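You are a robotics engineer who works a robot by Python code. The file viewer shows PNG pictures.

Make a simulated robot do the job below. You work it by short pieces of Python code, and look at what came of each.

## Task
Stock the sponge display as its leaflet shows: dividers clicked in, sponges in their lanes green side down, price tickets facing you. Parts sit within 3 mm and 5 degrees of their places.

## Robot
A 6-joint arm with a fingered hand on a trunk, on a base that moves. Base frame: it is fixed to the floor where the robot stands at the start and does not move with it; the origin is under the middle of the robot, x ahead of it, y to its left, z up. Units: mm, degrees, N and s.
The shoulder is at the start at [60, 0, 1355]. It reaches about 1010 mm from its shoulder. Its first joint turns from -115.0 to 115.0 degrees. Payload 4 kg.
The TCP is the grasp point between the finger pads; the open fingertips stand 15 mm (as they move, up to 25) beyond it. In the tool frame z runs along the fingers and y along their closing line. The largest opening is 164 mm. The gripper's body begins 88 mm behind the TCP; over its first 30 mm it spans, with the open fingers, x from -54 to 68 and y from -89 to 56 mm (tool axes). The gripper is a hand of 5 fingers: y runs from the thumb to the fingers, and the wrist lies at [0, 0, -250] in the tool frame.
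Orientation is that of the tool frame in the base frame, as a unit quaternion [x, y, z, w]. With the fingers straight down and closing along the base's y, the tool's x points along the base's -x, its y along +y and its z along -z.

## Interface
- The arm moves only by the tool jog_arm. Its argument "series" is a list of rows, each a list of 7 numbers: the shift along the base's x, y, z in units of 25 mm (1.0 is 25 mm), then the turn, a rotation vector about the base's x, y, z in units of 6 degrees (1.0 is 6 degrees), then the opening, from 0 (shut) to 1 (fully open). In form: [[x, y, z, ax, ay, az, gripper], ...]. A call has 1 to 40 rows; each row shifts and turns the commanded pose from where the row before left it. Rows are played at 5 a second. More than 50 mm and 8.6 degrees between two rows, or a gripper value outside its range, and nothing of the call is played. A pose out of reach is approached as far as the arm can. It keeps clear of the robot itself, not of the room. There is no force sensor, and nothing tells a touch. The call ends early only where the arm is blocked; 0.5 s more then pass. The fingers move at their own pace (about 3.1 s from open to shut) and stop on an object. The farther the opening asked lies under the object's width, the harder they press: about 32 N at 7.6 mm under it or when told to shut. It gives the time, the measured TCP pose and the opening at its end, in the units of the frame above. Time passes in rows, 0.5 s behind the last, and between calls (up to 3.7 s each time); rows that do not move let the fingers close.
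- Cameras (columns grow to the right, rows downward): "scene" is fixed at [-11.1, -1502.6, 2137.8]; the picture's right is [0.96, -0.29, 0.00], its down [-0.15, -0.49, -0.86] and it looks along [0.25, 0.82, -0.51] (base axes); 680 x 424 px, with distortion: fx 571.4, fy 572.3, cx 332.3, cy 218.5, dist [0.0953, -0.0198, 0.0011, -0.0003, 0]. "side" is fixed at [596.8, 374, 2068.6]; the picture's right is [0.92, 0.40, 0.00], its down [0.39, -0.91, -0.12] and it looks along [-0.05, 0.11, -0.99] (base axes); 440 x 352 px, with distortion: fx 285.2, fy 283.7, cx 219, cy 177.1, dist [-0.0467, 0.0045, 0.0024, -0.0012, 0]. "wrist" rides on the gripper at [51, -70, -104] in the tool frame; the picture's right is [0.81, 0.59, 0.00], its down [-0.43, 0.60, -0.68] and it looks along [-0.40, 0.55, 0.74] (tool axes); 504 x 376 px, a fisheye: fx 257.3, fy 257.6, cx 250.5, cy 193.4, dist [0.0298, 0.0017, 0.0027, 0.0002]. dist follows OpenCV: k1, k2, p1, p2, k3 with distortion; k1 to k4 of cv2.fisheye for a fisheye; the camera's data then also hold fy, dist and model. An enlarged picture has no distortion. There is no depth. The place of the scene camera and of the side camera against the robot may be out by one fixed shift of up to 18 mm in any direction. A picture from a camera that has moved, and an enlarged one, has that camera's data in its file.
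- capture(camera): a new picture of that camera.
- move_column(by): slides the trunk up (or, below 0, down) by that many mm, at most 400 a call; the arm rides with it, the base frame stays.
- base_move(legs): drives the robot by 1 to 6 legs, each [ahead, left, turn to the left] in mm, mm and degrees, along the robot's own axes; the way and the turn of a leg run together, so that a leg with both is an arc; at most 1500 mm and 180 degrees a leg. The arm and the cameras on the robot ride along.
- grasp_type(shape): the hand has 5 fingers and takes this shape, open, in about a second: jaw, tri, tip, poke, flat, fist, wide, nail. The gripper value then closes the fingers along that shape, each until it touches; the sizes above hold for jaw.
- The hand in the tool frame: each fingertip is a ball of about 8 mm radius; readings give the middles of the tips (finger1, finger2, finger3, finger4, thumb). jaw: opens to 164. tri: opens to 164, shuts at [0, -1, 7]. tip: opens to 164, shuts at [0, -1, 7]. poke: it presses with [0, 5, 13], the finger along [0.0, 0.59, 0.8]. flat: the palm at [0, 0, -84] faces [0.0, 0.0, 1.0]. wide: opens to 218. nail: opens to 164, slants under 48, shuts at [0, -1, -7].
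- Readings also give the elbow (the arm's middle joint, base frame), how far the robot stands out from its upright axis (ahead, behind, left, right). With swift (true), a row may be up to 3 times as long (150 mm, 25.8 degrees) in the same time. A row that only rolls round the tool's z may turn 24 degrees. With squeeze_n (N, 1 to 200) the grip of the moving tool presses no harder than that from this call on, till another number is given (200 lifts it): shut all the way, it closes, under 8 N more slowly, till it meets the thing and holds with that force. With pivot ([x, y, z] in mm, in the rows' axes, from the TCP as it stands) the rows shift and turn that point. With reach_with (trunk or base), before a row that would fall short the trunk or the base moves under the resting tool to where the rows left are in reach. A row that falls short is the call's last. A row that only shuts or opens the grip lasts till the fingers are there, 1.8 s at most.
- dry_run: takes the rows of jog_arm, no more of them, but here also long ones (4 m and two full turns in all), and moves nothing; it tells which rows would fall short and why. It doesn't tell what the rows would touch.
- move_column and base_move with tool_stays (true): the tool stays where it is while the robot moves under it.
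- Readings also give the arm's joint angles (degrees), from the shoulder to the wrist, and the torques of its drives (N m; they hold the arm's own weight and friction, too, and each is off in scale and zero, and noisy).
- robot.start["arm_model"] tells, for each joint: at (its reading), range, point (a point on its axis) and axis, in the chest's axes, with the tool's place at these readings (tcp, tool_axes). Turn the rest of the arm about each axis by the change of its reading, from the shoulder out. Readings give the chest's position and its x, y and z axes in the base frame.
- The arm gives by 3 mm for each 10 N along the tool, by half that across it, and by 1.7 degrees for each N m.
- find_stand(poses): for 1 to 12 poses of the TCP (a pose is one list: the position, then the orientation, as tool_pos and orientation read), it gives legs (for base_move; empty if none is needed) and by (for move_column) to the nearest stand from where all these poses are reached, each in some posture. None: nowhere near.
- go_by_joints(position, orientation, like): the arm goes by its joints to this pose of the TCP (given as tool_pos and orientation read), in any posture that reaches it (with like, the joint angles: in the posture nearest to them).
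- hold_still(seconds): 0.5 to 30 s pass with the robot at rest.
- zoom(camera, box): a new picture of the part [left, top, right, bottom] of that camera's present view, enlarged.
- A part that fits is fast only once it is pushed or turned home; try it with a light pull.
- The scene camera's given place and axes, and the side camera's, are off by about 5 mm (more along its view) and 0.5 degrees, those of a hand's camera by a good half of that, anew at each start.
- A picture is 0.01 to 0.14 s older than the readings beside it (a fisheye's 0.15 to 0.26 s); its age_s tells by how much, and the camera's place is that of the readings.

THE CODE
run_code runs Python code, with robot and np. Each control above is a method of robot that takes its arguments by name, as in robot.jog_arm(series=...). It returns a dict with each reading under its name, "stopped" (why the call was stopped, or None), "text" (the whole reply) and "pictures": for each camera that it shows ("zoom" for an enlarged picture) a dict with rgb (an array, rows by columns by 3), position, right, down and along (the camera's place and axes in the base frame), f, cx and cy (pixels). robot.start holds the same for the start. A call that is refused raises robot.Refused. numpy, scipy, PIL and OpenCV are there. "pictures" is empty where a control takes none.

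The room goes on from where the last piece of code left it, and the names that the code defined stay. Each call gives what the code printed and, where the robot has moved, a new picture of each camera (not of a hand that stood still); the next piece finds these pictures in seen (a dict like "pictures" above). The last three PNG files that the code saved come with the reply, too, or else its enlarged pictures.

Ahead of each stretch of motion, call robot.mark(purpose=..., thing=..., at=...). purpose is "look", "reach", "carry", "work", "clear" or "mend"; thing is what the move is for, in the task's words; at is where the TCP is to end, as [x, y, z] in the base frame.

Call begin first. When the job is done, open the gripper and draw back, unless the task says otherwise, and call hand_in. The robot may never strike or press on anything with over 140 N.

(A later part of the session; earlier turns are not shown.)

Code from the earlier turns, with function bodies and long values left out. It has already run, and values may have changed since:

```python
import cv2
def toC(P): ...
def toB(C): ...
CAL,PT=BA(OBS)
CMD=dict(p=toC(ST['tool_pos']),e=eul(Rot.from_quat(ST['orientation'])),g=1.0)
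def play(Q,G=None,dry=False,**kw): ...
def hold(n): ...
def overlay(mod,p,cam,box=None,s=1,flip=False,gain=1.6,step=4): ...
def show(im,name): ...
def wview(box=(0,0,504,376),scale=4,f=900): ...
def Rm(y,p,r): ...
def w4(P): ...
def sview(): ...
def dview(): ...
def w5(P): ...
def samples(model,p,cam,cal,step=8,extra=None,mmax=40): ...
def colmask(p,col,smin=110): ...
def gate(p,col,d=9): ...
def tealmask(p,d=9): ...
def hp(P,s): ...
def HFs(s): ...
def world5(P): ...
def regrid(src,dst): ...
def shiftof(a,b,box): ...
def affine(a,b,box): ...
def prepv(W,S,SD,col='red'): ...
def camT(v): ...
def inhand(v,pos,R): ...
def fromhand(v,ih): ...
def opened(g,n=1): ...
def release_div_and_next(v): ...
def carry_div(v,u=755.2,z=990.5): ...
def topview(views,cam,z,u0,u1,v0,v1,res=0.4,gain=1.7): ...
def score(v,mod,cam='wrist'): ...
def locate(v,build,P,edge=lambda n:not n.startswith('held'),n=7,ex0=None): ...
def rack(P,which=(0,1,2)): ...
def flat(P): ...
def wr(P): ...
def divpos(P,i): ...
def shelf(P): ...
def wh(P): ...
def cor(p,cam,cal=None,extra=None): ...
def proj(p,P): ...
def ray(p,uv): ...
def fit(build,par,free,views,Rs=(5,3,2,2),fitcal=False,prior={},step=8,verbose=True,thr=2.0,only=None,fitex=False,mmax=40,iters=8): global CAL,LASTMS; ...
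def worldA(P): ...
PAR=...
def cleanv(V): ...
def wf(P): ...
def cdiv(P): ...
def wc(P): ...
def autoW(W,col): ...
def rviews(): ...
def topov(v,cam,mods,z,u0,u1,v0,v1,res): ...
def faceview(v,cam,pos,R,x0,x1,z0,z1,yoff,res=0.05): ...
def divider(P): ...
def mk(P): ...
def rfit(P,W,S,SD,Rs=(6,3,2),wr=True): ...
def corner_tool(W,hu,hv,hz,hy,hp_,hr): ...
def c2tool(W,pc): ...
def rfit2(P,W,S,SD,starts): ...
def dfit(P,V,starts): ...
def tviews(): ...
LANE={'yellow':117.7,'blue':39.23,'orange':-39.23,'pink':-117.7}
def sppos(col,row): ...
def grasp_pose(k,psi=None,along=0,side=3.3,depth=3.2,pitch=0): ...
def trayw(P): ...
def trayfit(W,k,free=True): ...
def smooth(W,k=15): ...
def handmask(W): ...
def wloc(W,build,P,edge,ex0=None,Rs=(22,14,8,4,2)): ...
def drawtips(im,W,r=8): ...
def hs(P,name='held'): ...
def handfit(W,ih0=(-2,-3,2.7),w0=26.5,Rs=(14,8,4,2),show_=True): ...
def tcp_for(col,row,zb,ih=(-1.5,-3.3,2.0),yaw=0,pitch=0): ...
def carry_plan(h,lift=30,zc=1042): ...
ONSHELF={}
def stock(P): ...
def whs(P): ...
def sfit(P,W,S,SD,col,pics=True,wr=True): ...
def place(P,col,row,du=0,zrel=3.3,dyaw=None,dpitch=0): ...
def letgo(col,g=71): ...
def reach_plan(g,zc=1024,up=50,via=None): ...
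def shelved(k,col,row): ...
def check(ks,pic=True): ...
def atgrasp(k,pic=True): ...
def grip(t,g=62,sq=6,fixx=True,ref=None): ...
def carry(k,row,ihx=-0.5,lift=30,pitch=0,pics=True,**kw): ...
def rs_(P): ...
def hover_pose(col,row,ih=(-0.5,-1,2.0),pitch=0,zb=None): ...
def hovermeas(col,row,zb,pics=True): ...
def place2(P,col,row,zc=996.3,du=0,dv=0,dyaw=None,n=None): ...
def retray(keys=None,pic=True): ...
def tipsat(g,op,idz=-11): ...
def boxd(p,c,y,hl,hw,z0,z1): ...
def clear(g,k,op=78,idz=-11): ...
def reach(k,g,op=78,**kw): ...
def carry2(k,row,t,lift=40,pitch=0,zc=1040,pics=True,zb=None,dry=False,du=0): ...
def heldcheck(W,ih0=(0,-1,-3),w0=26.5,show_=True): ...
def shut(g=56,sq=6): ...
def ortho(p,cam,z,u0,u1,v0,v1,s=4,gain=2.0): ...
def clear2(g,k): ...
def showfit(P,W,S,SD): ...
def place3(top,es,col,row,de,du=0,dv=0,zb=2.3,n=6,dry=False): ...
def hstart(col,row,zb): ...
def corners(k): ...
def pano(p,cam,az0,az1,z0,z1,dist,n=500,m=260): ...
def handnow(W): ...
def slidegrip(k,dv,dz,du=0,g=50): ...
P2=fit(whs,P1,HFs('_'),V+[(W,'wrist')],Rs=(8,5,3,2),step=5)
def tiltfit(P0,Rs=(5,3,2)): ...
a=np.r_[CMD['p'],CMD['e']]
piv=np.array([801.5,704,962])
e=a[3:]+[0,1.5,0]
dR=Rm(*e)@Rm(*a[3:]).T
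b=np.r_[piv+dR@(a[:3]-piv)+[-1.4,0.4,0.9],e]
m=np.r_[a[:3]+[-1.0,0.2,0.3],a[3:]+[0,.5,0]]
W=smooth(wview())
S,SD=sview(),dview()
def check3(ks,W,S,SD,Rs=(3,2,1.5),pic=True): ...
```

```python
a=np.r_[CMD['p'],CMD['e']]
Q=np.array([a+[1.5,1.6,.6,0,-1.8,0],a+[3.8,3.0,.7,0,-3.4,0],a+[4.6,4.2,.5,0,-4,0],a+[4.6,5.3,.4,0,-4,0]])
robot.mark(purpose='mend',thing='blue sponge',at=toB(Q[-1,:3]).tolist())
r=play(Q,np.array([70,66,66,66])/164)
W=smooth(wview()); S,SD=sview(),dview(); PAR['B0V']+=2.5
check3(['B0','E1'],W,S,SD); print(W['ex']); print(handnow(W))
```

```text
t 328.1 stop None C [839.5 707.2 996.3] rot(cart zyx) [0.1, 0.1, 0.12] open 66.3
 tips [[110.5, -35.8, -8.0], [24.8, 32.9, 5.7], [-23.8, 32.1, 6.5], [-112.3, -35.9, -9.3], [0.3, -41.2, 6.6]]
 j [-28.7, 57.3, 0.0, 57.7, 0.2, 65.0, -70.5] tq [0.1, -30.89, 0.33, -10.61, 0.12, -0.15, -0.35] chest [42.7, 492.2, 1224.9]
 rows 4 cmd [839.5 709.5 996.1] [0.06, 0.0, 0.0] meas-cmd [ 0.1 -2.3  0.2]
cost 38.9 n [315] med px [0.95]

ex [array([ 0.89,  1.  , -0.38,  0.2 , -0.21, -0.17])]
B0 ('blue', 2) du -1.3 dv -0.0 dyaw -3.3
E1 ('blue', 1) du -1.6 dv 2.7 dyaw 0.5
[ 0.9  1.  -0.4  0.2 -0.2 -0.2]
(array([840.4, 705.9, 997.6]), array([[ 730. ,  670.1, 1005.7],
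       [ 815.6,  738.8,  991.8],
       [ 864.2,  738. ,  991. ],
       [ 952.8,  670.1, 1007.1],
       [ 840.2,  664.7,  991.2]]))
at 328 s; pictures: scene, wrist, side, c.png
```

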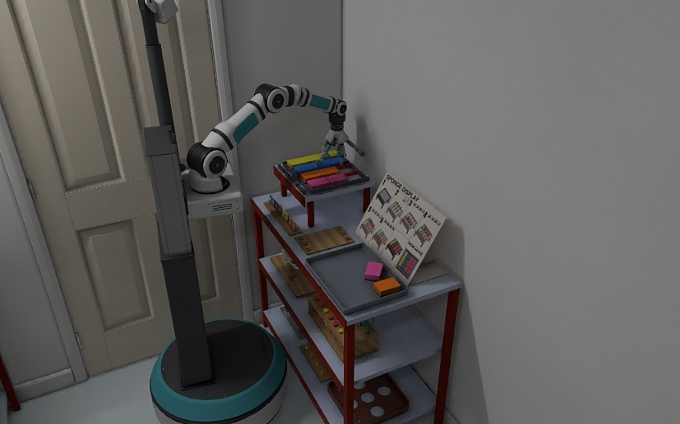

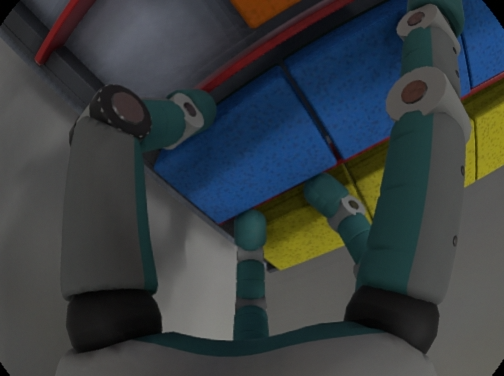

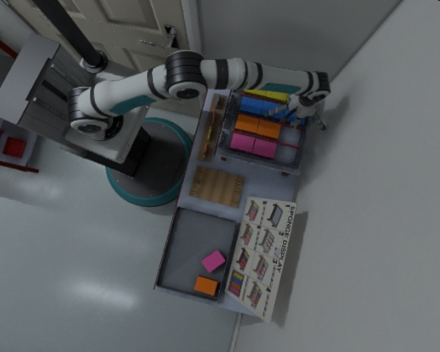

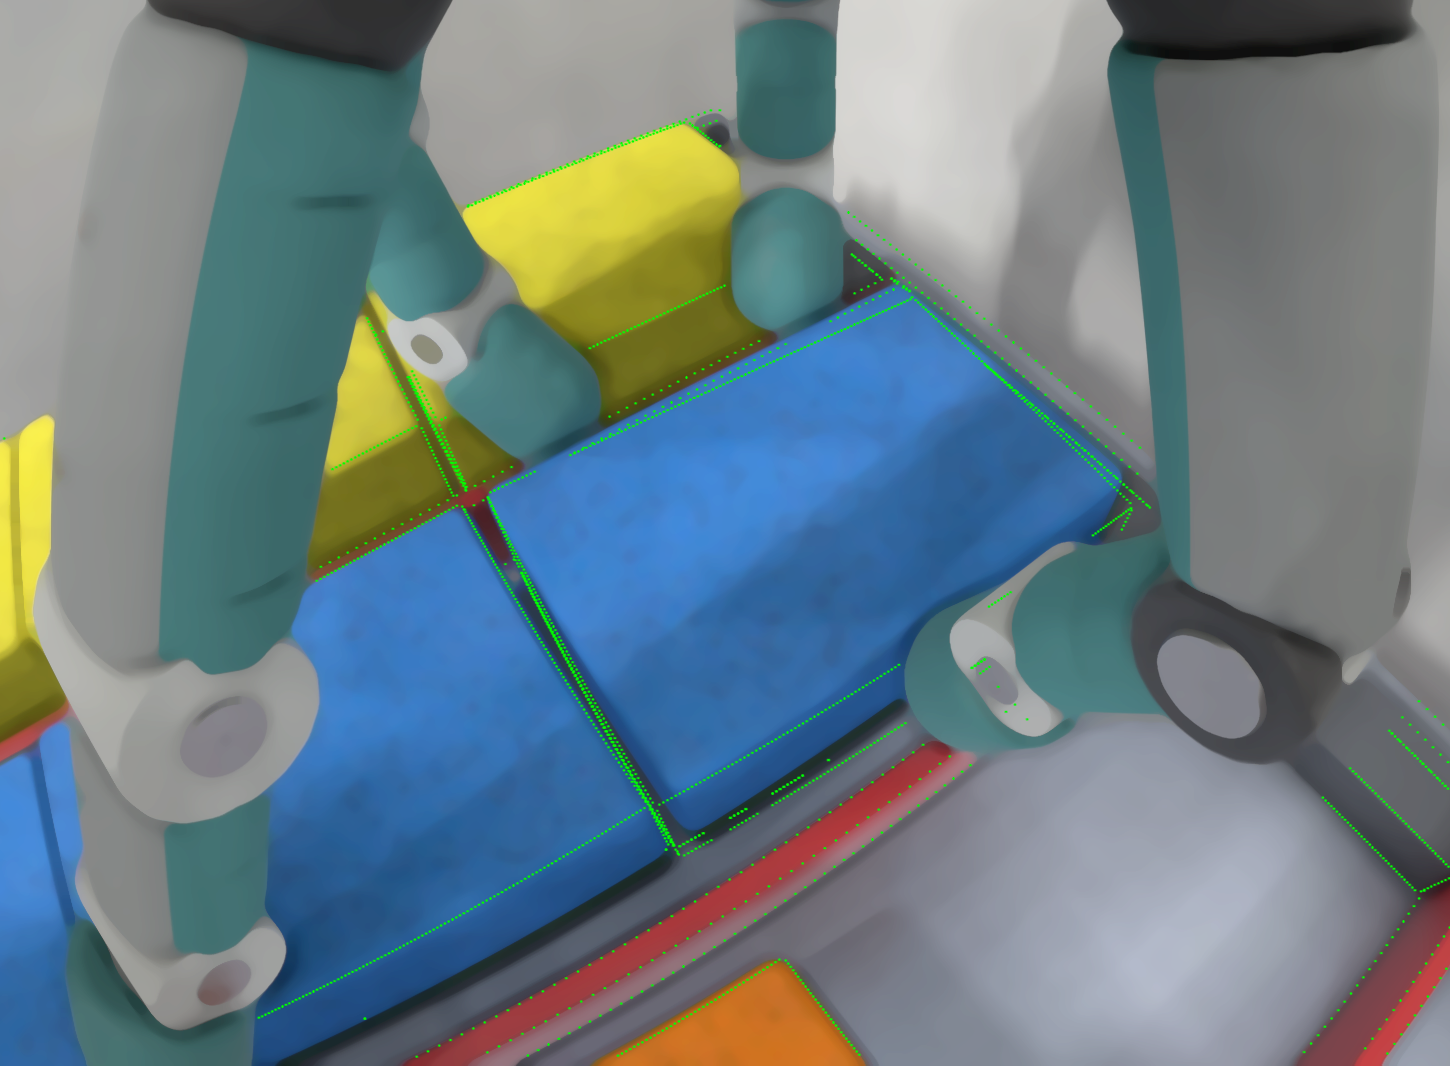

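```python
PAR['B0V']+=1.6; PAR['B0Y']=0; PAR['B0U']+=.4
check3(['B0','E1'],W,S,SD); print(W['ex']); print(handnow(W))
show(np.hstack([ortho(SD,'side',990.3,610,900,640,840,3.4,1.6),ortho(W,'wrist',990.3,610,900,640,840,3.4,1.6)]),'b.png')
```

```text
cost 39.2 n [314] med px [0.95]

ex [array([ 0.87,  1.03, -0.37,  0.21, -0.21, -0.17])]
B0 ('blue', 2) du -0.0 dv 2.7 dyaw -0.3
E1 ('blue', 1) du -1.6 dv 2.7 dyaw 0.4
[ 0.8  1.1 -0.2  0.3 -0.2 -0.2]
(array([840.5, 706. , 997.4]), array([[ 730. ,  670.2, 1005.7],
       [ 815.7,  738.9,  991.6],
       [ 864.3,  738.1,  990.8],
       [ 952.9,  670.2, 1006.8],
       [ 840.2,  664.8,  991. ]]))
at 328 s; pictures: c.png, b.png
```

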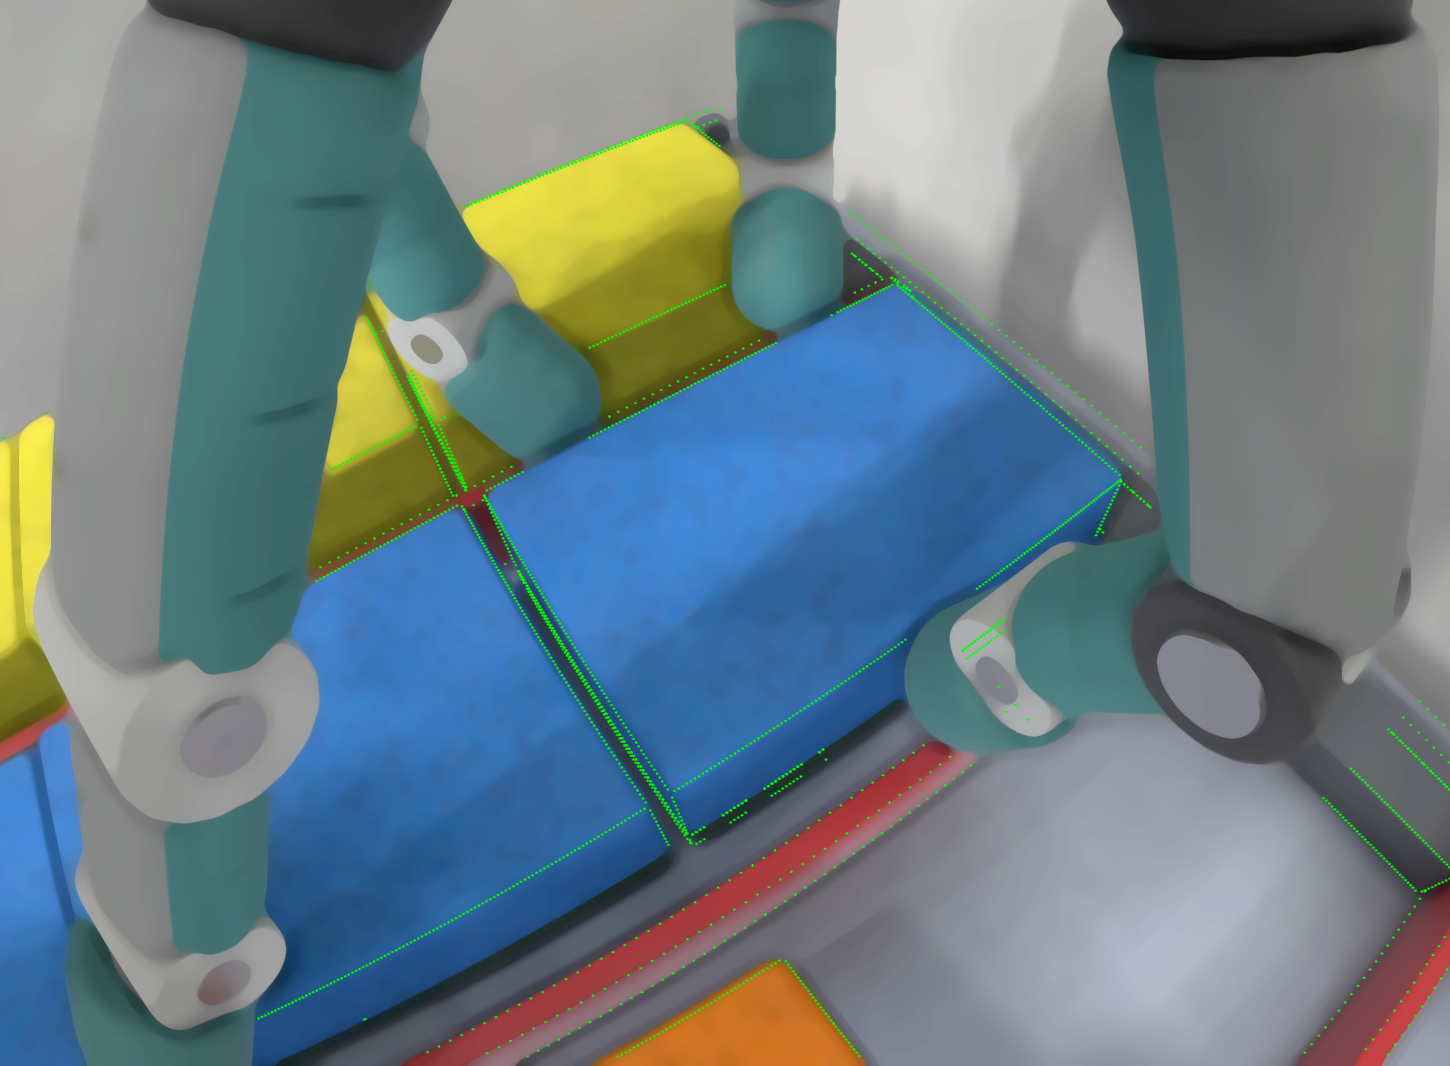

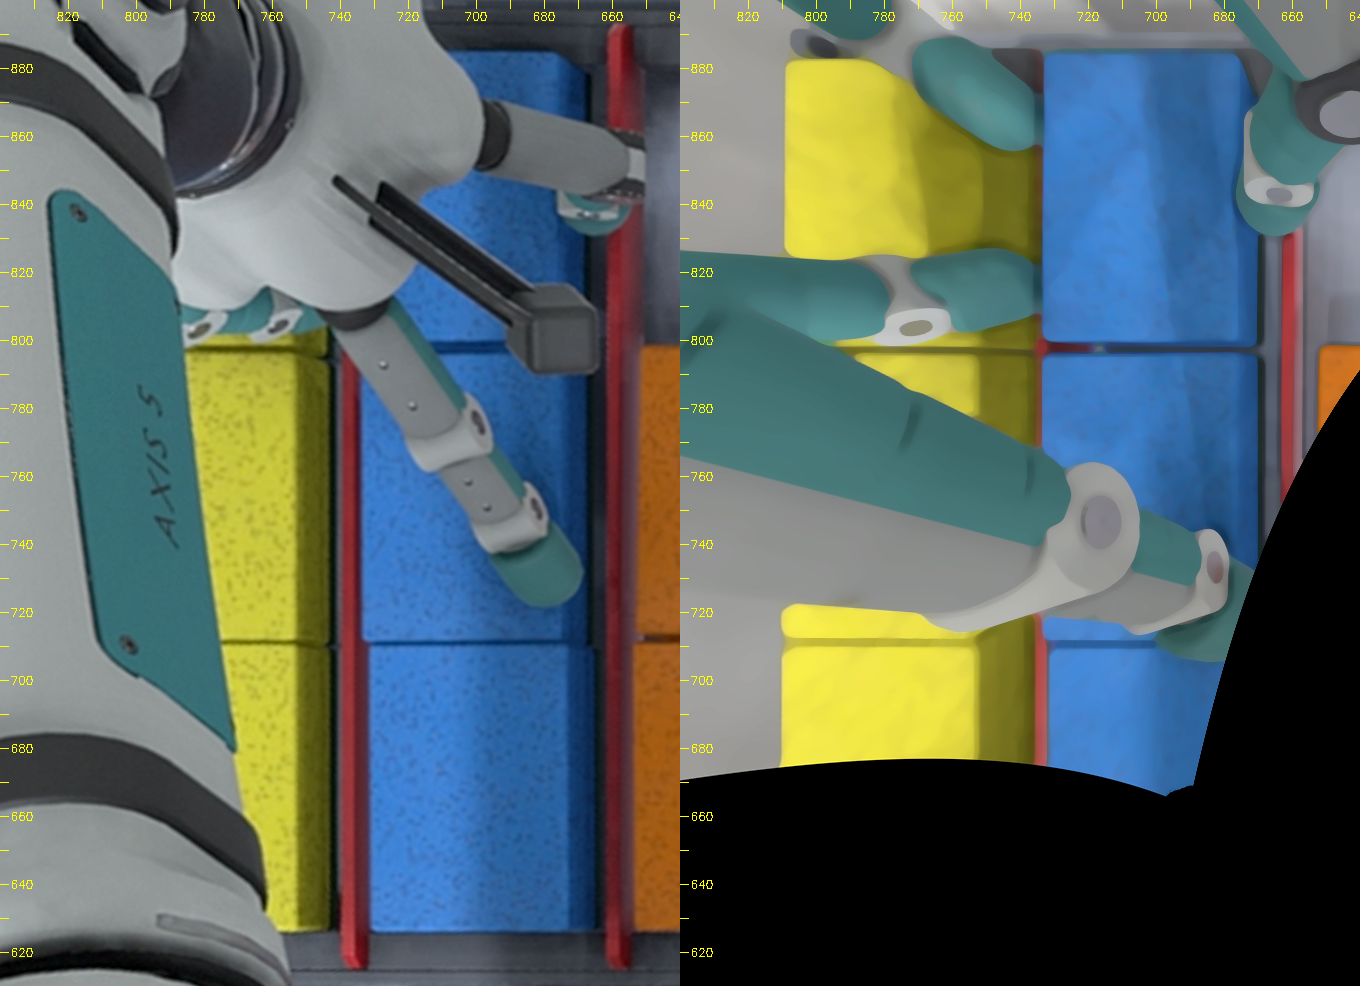

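```python
a=np.r_[CMD['p'],CMD['e']]
Q=np.array([a+[0,-.8,0,0,0,0],a+[0,-1.7,0,0,0,0],a+[0,-2.3,0,0,0,0],a+[0,-2.3,0,0,0,0]])
robot.mark(purpose='mend',thing='blue sponge',at=toB(Q[-1,:3]).tolist())
r=play(Q)
W=smooth(wview()); S,SD=sview(),dview(); PAR['B0V']-=2.2
check3(['B0','E1'],W,S,SD); print(W['ex']); print(handnow(W))
show(np.hstack([ortho(SD,'side',990.3,700,900,640,840,3.4,1.6),ortho(W,'wrist',990.3,700,900,640,840,3.4,1.6)]),'b.png')
```

```text
t 329.2 stop None C [840.1 702.9 996.7] rot(cart zyx) [0.1, 0.1, 0.12] open 66.7
 tips [[113.3, -37.5, -11.1], [24.8, 32.9, 5.7], [-23.8, 32.1, 6.5], [-113.0, -36.0, -10.9], [0.3, -41.2, 6.6]]
 j [-28.5, 56.9, 0.0, 58.2, 0.2, 64.8, -70.7] tq [-0.3, -29.94, 0.08, -11.24, 0.04, 0.03, -0.31] chest [42.6, 492.0, 1225.0]
 rows 4 cmd [839.5 707.2 996.1] [0.06, 0.0, 0.0] meas-cmd [ 0.7 -4.4  0.6]
cost 25.5 n [272] med px [0.78]

ex [array([-1.32,  0.02, -1.81, -0.04, -0.15, -0.1 ])]
B0 ('blue', 2) du -0.3 dv 0.8 dyaw 0.1
E1 ('blue', 1) du -1.7 dv 2.6 dyaw 0.2
[-1.1  1.3 -0.8  0.6 -0.2 -0.1]
(array([839.8, 703.8, 996.7]), array([[ 726.6,  666.3, 1008.8],
       [ 814.9,  736.6,  990.8],
       [ 863.5,  735.9,  989.8],
       [ 952.9,  668. , 1007.4],
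       [ 839.5,  662.5,  990.6]]))
at 329 s; pictures: scene, wrist, side, c.png, b.png
```

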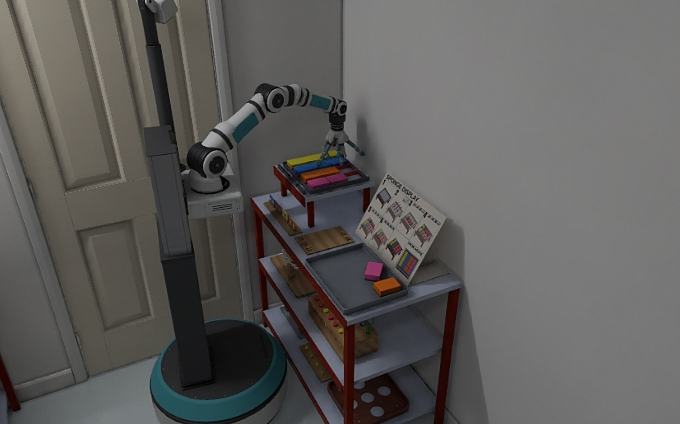

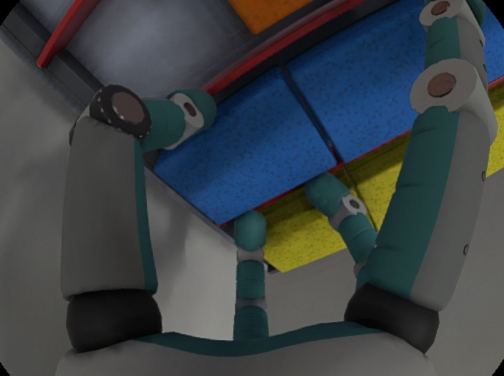

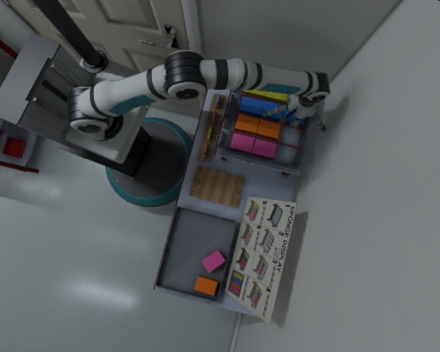

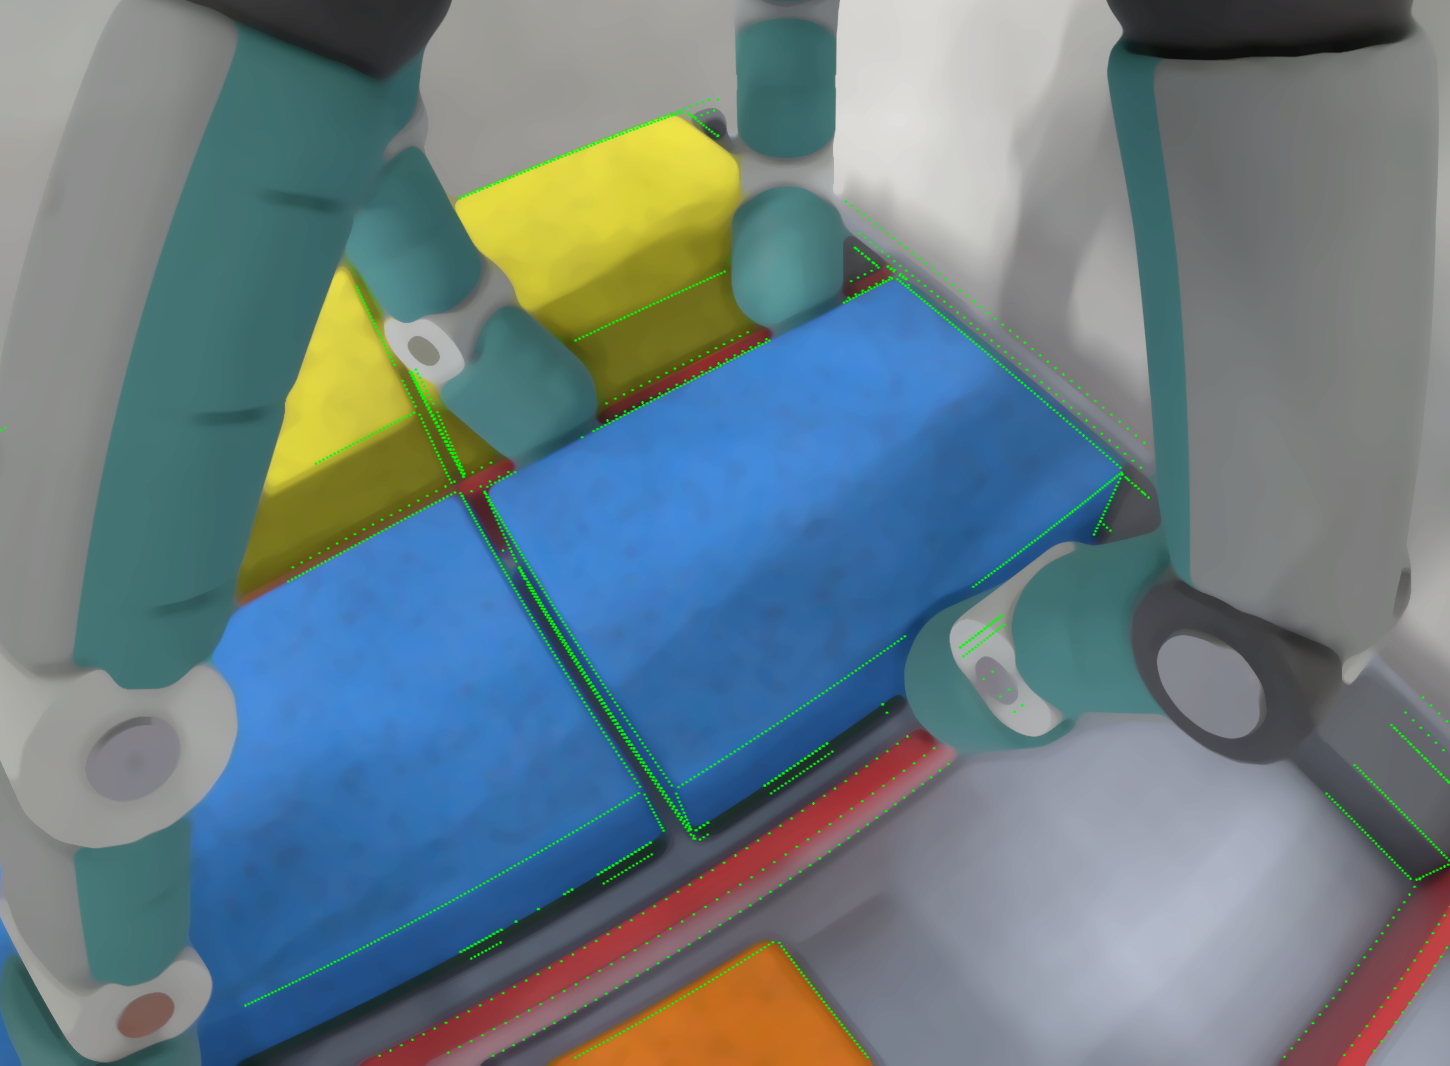

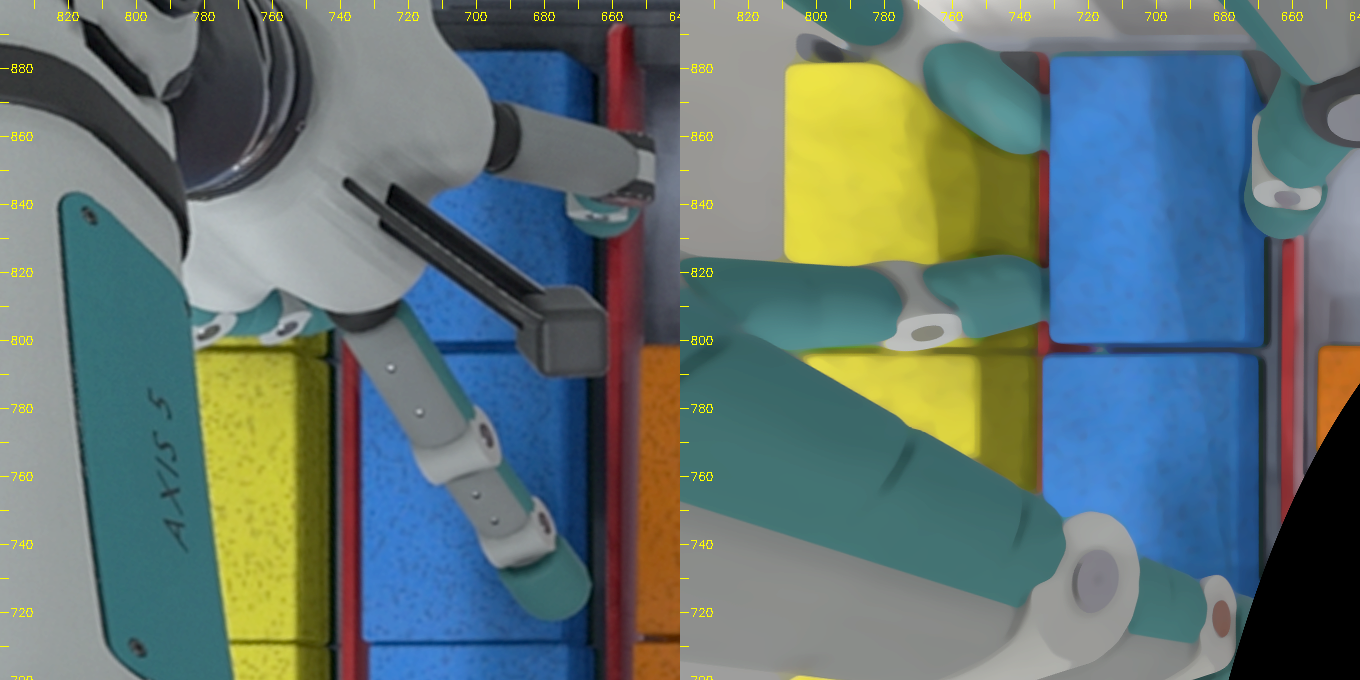

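```python
e=CMD['e'].copy(); z=996.3
Q=np.array([np.r_[839.5,707.2,z,e],np.r_[838,707.4,z+6,e],np.r_[822,708,z+12,e],np.r_[790,709,z+13,e],np.r_[762,709.4,z+11,e],np.r_[752.6,709.4,z+5,e],np.r_[752.2,709.4,z+.8,e],np.r_[752.2,709.4,z,e],np.r_[752.5,708.8,z,e],np.r_[753.2,707.6,z,e],np.r_[753.8,706.7,z,e],np.r_[753.8,706.7,z,e]])
G=np.array([71,71,71,71,71,71,71,71,66,66,66,66])/164
robot.mark(purpose='mend',thing='blue sponge',at=toB(Q[-1,:3]).tolist())
r=play(Q,G)
W=smooth(wview()); S,SD=sview(),dview(); PAR['E1V']-=2.5; PAR['E1U']+=1
check3(['B0','E1','A1'],W,S,SD); print(W['ex']); print(handnow(W))
show(np.hstack([ortho(SD,'side',990.3,610,900,640,840,3.4,1.6),ortho(W,'wrist',990.3,610,900,640,840,3.4,1.6)]),'b.png')
```

```text
t 332.3 stop None C [753.  702.9 995.9] rot(cart zyx) [0.1, 0.1, 0.12] open 66.4
 tips [[111.1, -36.2, -8.4], [24.8, 32.9, 5.7], [-23.8, 32.1, 6.5], [-113.0, -36.0, -10.9], [0.0, -41.2, 6.3]]
 j [-31.1, 43.3, 0.0, 82.9, 0.3, 53.7, -68.2] tq [0.15, -26.23, 0.26, -10.05, 0.01, -0.08, -0.33] chest [42.2, 492.0, 1225.0]
 rows 12 cmd [753.8 706.7 996.3] [0.06, 0.0, 0.0] meas-cmd [-0.8 -3.8 -0.4]
cost 92.0 n [637] med px [0.8]

ex [array([ 1.31, -0.8 , -0.04,  0.02, -0.19,  0.04])]
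B0 ('blue', 2) du 0.9 dv 1.0 dyaw 0.9
E1 ('blue', 1) du -1.4 dv 0.8 dyaw 0.8
A1 ('blue', 0) du -1.3 dv -0.1 dyaw 0.3
[ 0.9 -0.6  0.1  0.1 -0.1  0.1]
(array([753.1, 703.9, 996.4]), array([[ 642. ,  667.9, 1005. ],
       [ 728.3,  736.9,  990.8],
       [ 776.9,  736. ,  989.9],
       [ 866.1,  667.7, 1007. ],
       [ 753. ,  662.7,  990.1]]))
at 332 s; pictures: scene, wrist, side, c.png, b.png
```

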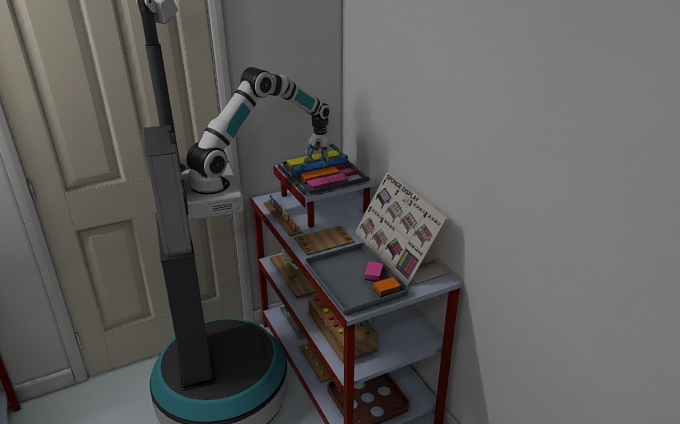

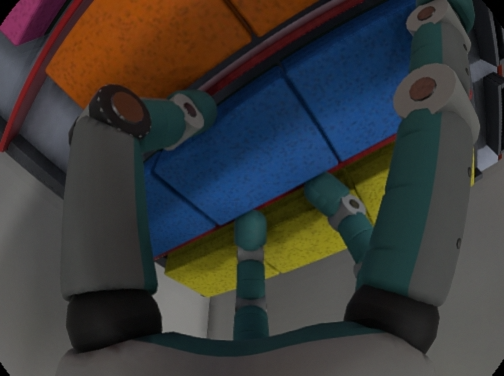

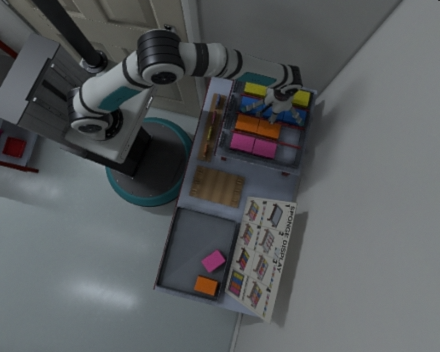

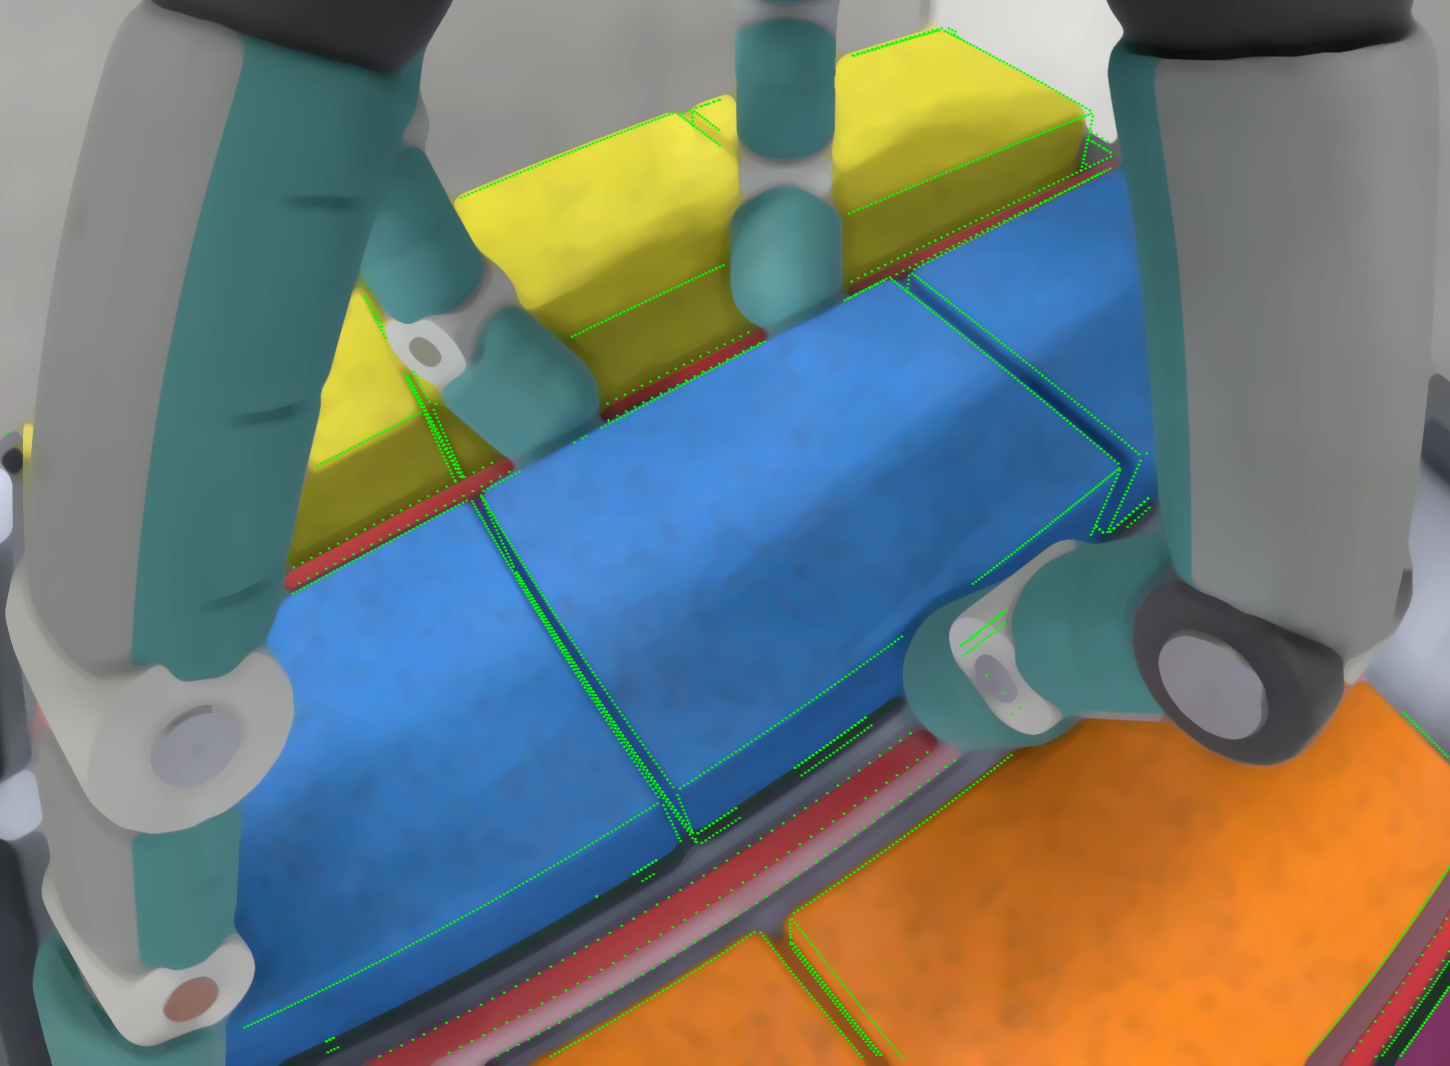

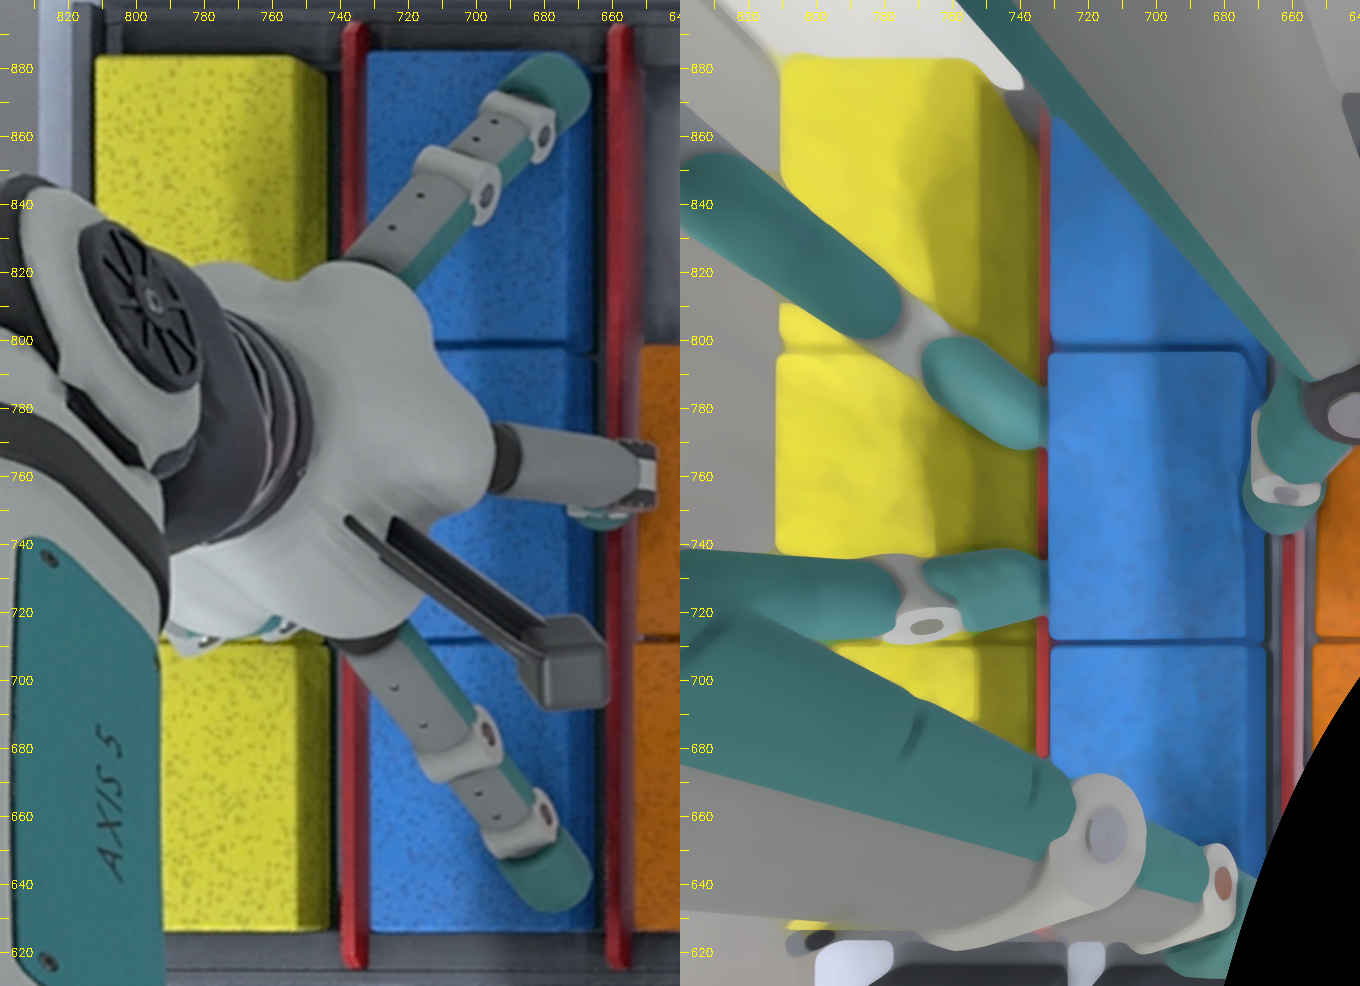

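```python
S,SD=retray(pic=False)
g=grasp_pose('F0',depth=9.3,side=3.8,along=-3.5,pitch=-2.5)+[.5,0,.6,0,0,0]; print(g)
Q=reach_plan(g,up=55); Q=np.vstack([hold(1),Q[:-1],Q[-1]+(Q[-2]-Q[-1])*.15,Q[-1]]); G=np.full(len(Q),73/164); G[:3]=71/164
G[3:12]=79/164
print(np.round(Q[[0,1,2,3,-6,-5,-4,-3,-2,-1]],1))
robot.mark(purpose='clear',thing='blue sponge',at=toB(CMD['p']+[0,0,28]).tolist())
robot.mark(purpose='reach',thing='orange sponge',at=toB(g[:3]).tolist()); r=play(Q,G)
W,t=atgrasp('F0'); print(handnow(W))
```

```text
D0 pink [670.6, 58.9, 49.4] d [-0.0, -0.0, -0.0]
F0 orange [664.6, -45.9, -3.0] d [0.0, 0.0, -0.0]
[661.8 -41.9 833.7  -3.   -2.5   0. ]
[[ 753.8  706.7  996.3    0.1    0.     0. ]
 [ 753.8  706.7 1005.9    0.1    0.     0. ]
 [ 752.6  696.8 1022.5    0.    -0.     0. ]
 [ 748.5  663.7 1024.    -0.1   -0.1    0. ]
 [ 662.2  -38.9  888.3   -3.    -2.5    0. ]
 [ 661.8  -41.9  866.    -3.    -2.5    0. ]
 [ 661.8  -41.9  849.2   -3.    -2.5    0. ]
 [ 661.8  -41.9  838.5   -3.    -2.5    0. ]
 [ 661.8  -41.9  834.4   -3.    -2.5    0. ]
 [ 661.8  -41.9  833.7   -3.    -2.5    0. ]]
t 338.9 stop None C [661.5 -46.8 834.6] rot(cart zyx) [-3.0, -2.42, 0.21] open 71.9
 tips [[112.8, -36.7, -11.4], [25.8, 35.9, 6.9], [-25.8, 36.2, 7.5], [-111.4, -36.7, -10.6], [0.6, -44.7, 6.4]]
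 j [38.4, 72.6, 0.0, 53.7, 2.2, 51.9, -135.7] tq [0.03, -31.93, -0.11, -9.95, 0.13, -0.19, -0.36] chest [41.8, 489.6, 1224.9]
 rows 27 cmd [661.8 -41.9 833.7] [-2.97, -2.5, 0.0] meas-cmd [-0.3 -4.9  0.9]
cost 48.8 n [470] med px [0.61]

ex [array([ 1.35, -1.32, -0.45,  0.4 ,  0.16,  0.36])]
sponge top centre in tool [-4.6  0.8 -1.5]
(array([660.1, -46.4, 834.2]), array([[545.2, -76.9, 842.2],
       [636.5,  -9.2, 826.5],
       [688. , -11.6, 827.5],
       [768.9, -89. , 848.4],
       [657.3, -91. , 827.9]]))
at 339 s; pictures: scene, wrist, side, c.png
```

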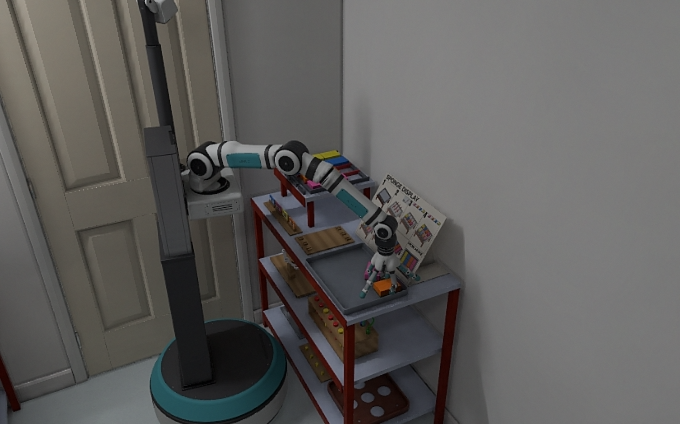

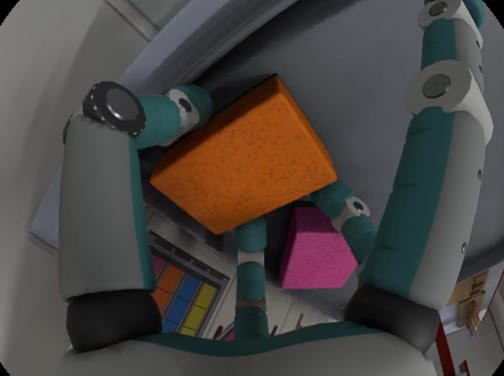

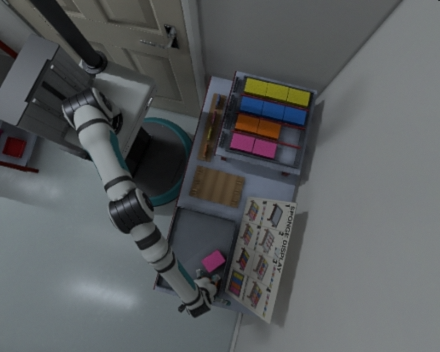

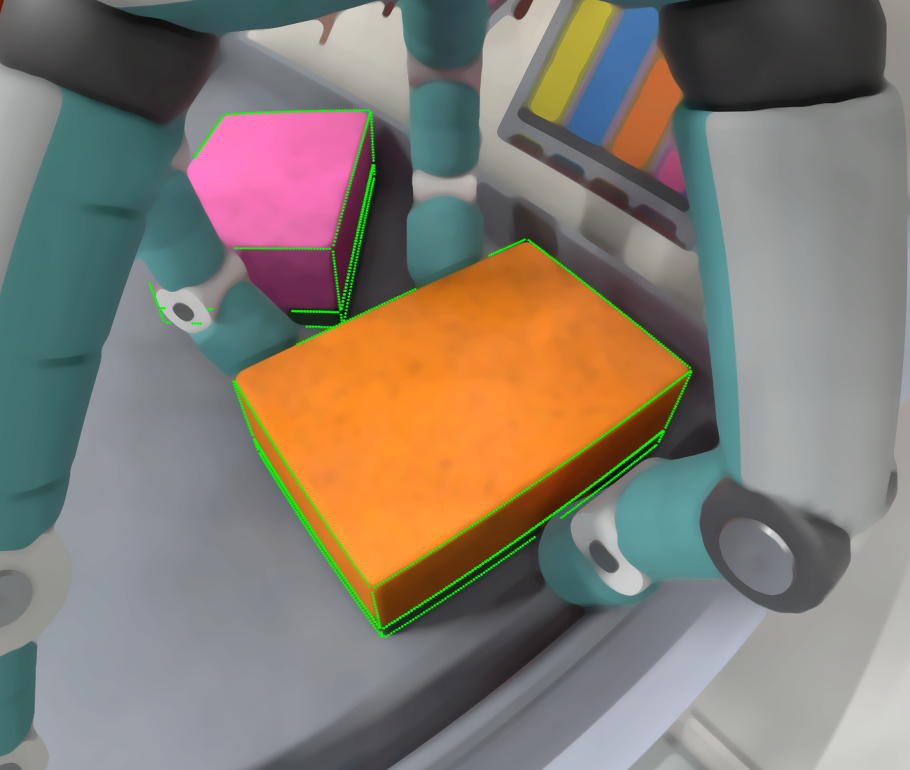

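```python
t1=grip(t,g=51,sq=6,ref=np.array([-4.6,-0.5,-2.2]))
W=smooth(wview()); t2=heldcheck(W,t1)
SD=dview(); S=sview()
def prof(p,cam,z,v0,v1,u0,u1,alongu=True):
    a=np.arange(u0,u1,.1); b=np.arange(v0,v1,.5); A,B=np.meshgrid(a,b)
    X=np.stack([A,B,np.full_like(A,z)] if alongu else [B,A,np.full_like(A,z)],-1)
    uv=proj(cor(p,cam,CAL,p.get('ex')),toB(X.reshape(-1,3)))[0].reshape(A.shape+(2,)).astype(np.float32)
    im=cv2.remap(p['rgb'].astype(np.float32),uv[...,0],uv[...,1],cv2.INTER_CUBIC).mean(0); return a,im
def edges(a,im,thr=2.5):
    from scipy.signal import find_peaks
    G=np.linalg.norm(np.gradient(im,axis=0),axis=1)*10; i,_=find_peaks(G,height=thr,distance=6); s=np.sign(np.gradient(im.sum(1)))
    return [(round(float(a[j]),1),int(G[j]*s[j])) for j in i]
for col in LANE:
    v=sppos(col,1)[1]; print(col,'z990',edges(*prof(SD,'side',990.3,v-15,v+15,615,892),thr=8))
    print('   z973',edges(*prof(SD,'side',973,v-15,v+15,876,905),thr=2),edges(*prof(SD,'side',973,v-15,v+15,606,632),thr=2))
show(ortho(SD,'side',990.3,570,910,480,845,3,1.6),'b.png')
```

```text
t 340.0 stop None C [660.9 -44.  832.7] rot(cart zyx) [-3.11, -2.3, 0.11] open 63.0
 tips [[109.7, -35.7, -7.6], [22.1, 30.2, 5.8], [-22.4, 29.7, 5.6], [-107.8, -34.3, -5.9], [0.2, -40.3, 6.2]]
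 j [38.2, 72.5, 0.0, 54.1, 2.2, 51.7, -135.6] tq [0.1, -31.15, 0.26, -10.59, 0.12, -0.11, -0.41] chest [41.8, 489.6, 1224.9]
 rows 2 cmd [661.9 -40.6 833. ] [-2.97, -2.5, 0.0] meas-cmd [-1.  -3.3 -0.3]
in hand: top centre [-4.3, -1.7, -2.1] yaw 0.1 width 55.5
yellow z990 [(615.3, 33), (625.1, -32), (626.4, 129), (628.0, -26), (710.5, -92), (712.0, 90), (713.7, -8), (794.7, 9), (796.5, -86), (798.6, 98), (800.3, -10), (883.7, -102), (885.0, 17), (886.5, 9)]
   z973 [(876.3, -6), (878.1, 4), (881.3, -3), (883.0, 4), (885.3, 4), (887.6, -106), (889.0, 17), (890.5, 10), (892.7, 3), (894.7, 3), (898.1, 12), (900.4, 5), (901.8, -18), (903.0, 4), (904.6, 20)] [(608.1, 5), (610.2, 3), (611.3, -7), (612.7, 4), (613.8, -39), (615.0, 32), (616.1, -6), (619.2, -4), (621.4, -2), (623.1, -4), (624.9, -33), (626.2, 130), (627.8, -26), (629.7, 4), (630.7, 3), (631.5, 2)]
blue z990 [(616.0, -9), (626.2, 73), (627.7, -10), (710.5, -53), (712.9, 61), (797.2, -56), (800.0, 62), (884.9, -68), (887.8, 10)]
   z973 [(876.1, 2), (877.7, -2), (885.5, -4), (888.9, -68), (891.8, 10), (894.0, 2), (895.7, 2), (896.7, -4), (897.9, 12), (899.9, 6), (901.5, -16), (902.6, 7), (904.3, 21)] [(607.9, 4), (609.9, 5), (611.2, -4), (612.3, 2), (613.6, -30), (614.6, 28), (615.6, -9), (619.3, -5), (622.8, -4), (626.0, 65), (627.6, -8), (629.9, 2)]
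orange z990 [(624.5, -8), (626.5, 51), (711.0, -45), (713.3, 44), (798.1, -37), (801.2, 11), (878.6, -17), (881.0, 18), (891.8, -16)]
   z973 [(876.6, -6), (877.6, -7), (880.2, -5), (882.4, -19), (884.9, 18), (886.2, -3), (895.8, -17), (897.0, 19), (898.1, -2), (899.2, 2), (900.8, -32), (902.2, 6), (903.7, 19)] [(606.6, -6), (608.3, -4), (609.7, 33), (611.0, -6), (612.0, 2), (613.3, -20), (614.4, 17), (615.5, -8), (619.9, -5), (621.1, -2), (623.4, -5), (624.6, -10), (626.5, 64), (628.0, -9), (629.5, 2)]
pink z990 [(615.5, -16), (624.5, -21), (625.7, 115), (627.1, -17), (710.1, -79), (712.0, 18), (713.8, 92), (798.6, -53), (801.8, 11), (878.0, -43), (880.3, 27), (881.6, -12), (891.1, -31)]
   z973 [(876.6, -7), (877.3, -7), (877.9, -7), (878.6, -5), (879.6, -6), (880.6, 4), (881.9, -47), (884.2, 27), (885.6, -12), (886.7, 2), (894.1, 5), (895.2, -30), (896.3, 34), (897.5, -8), (898.7, 8), (900.1, -53), (901.5, 9), (903.1, 19)] [(607.3, 3), (608.5, -2), (609.6, 10), (610.7, -9), (611.7, 4), (613.0, -37), (614.1, 38), (615.2, -15), (616.1, 2), (618.9, -4), (622.1, -5), (624.2, -21), (625.4, 113), (626.9, -18), (629.8, -2)]
at 340 s; pictures: scene, wrist, side, c.png, b.png
```

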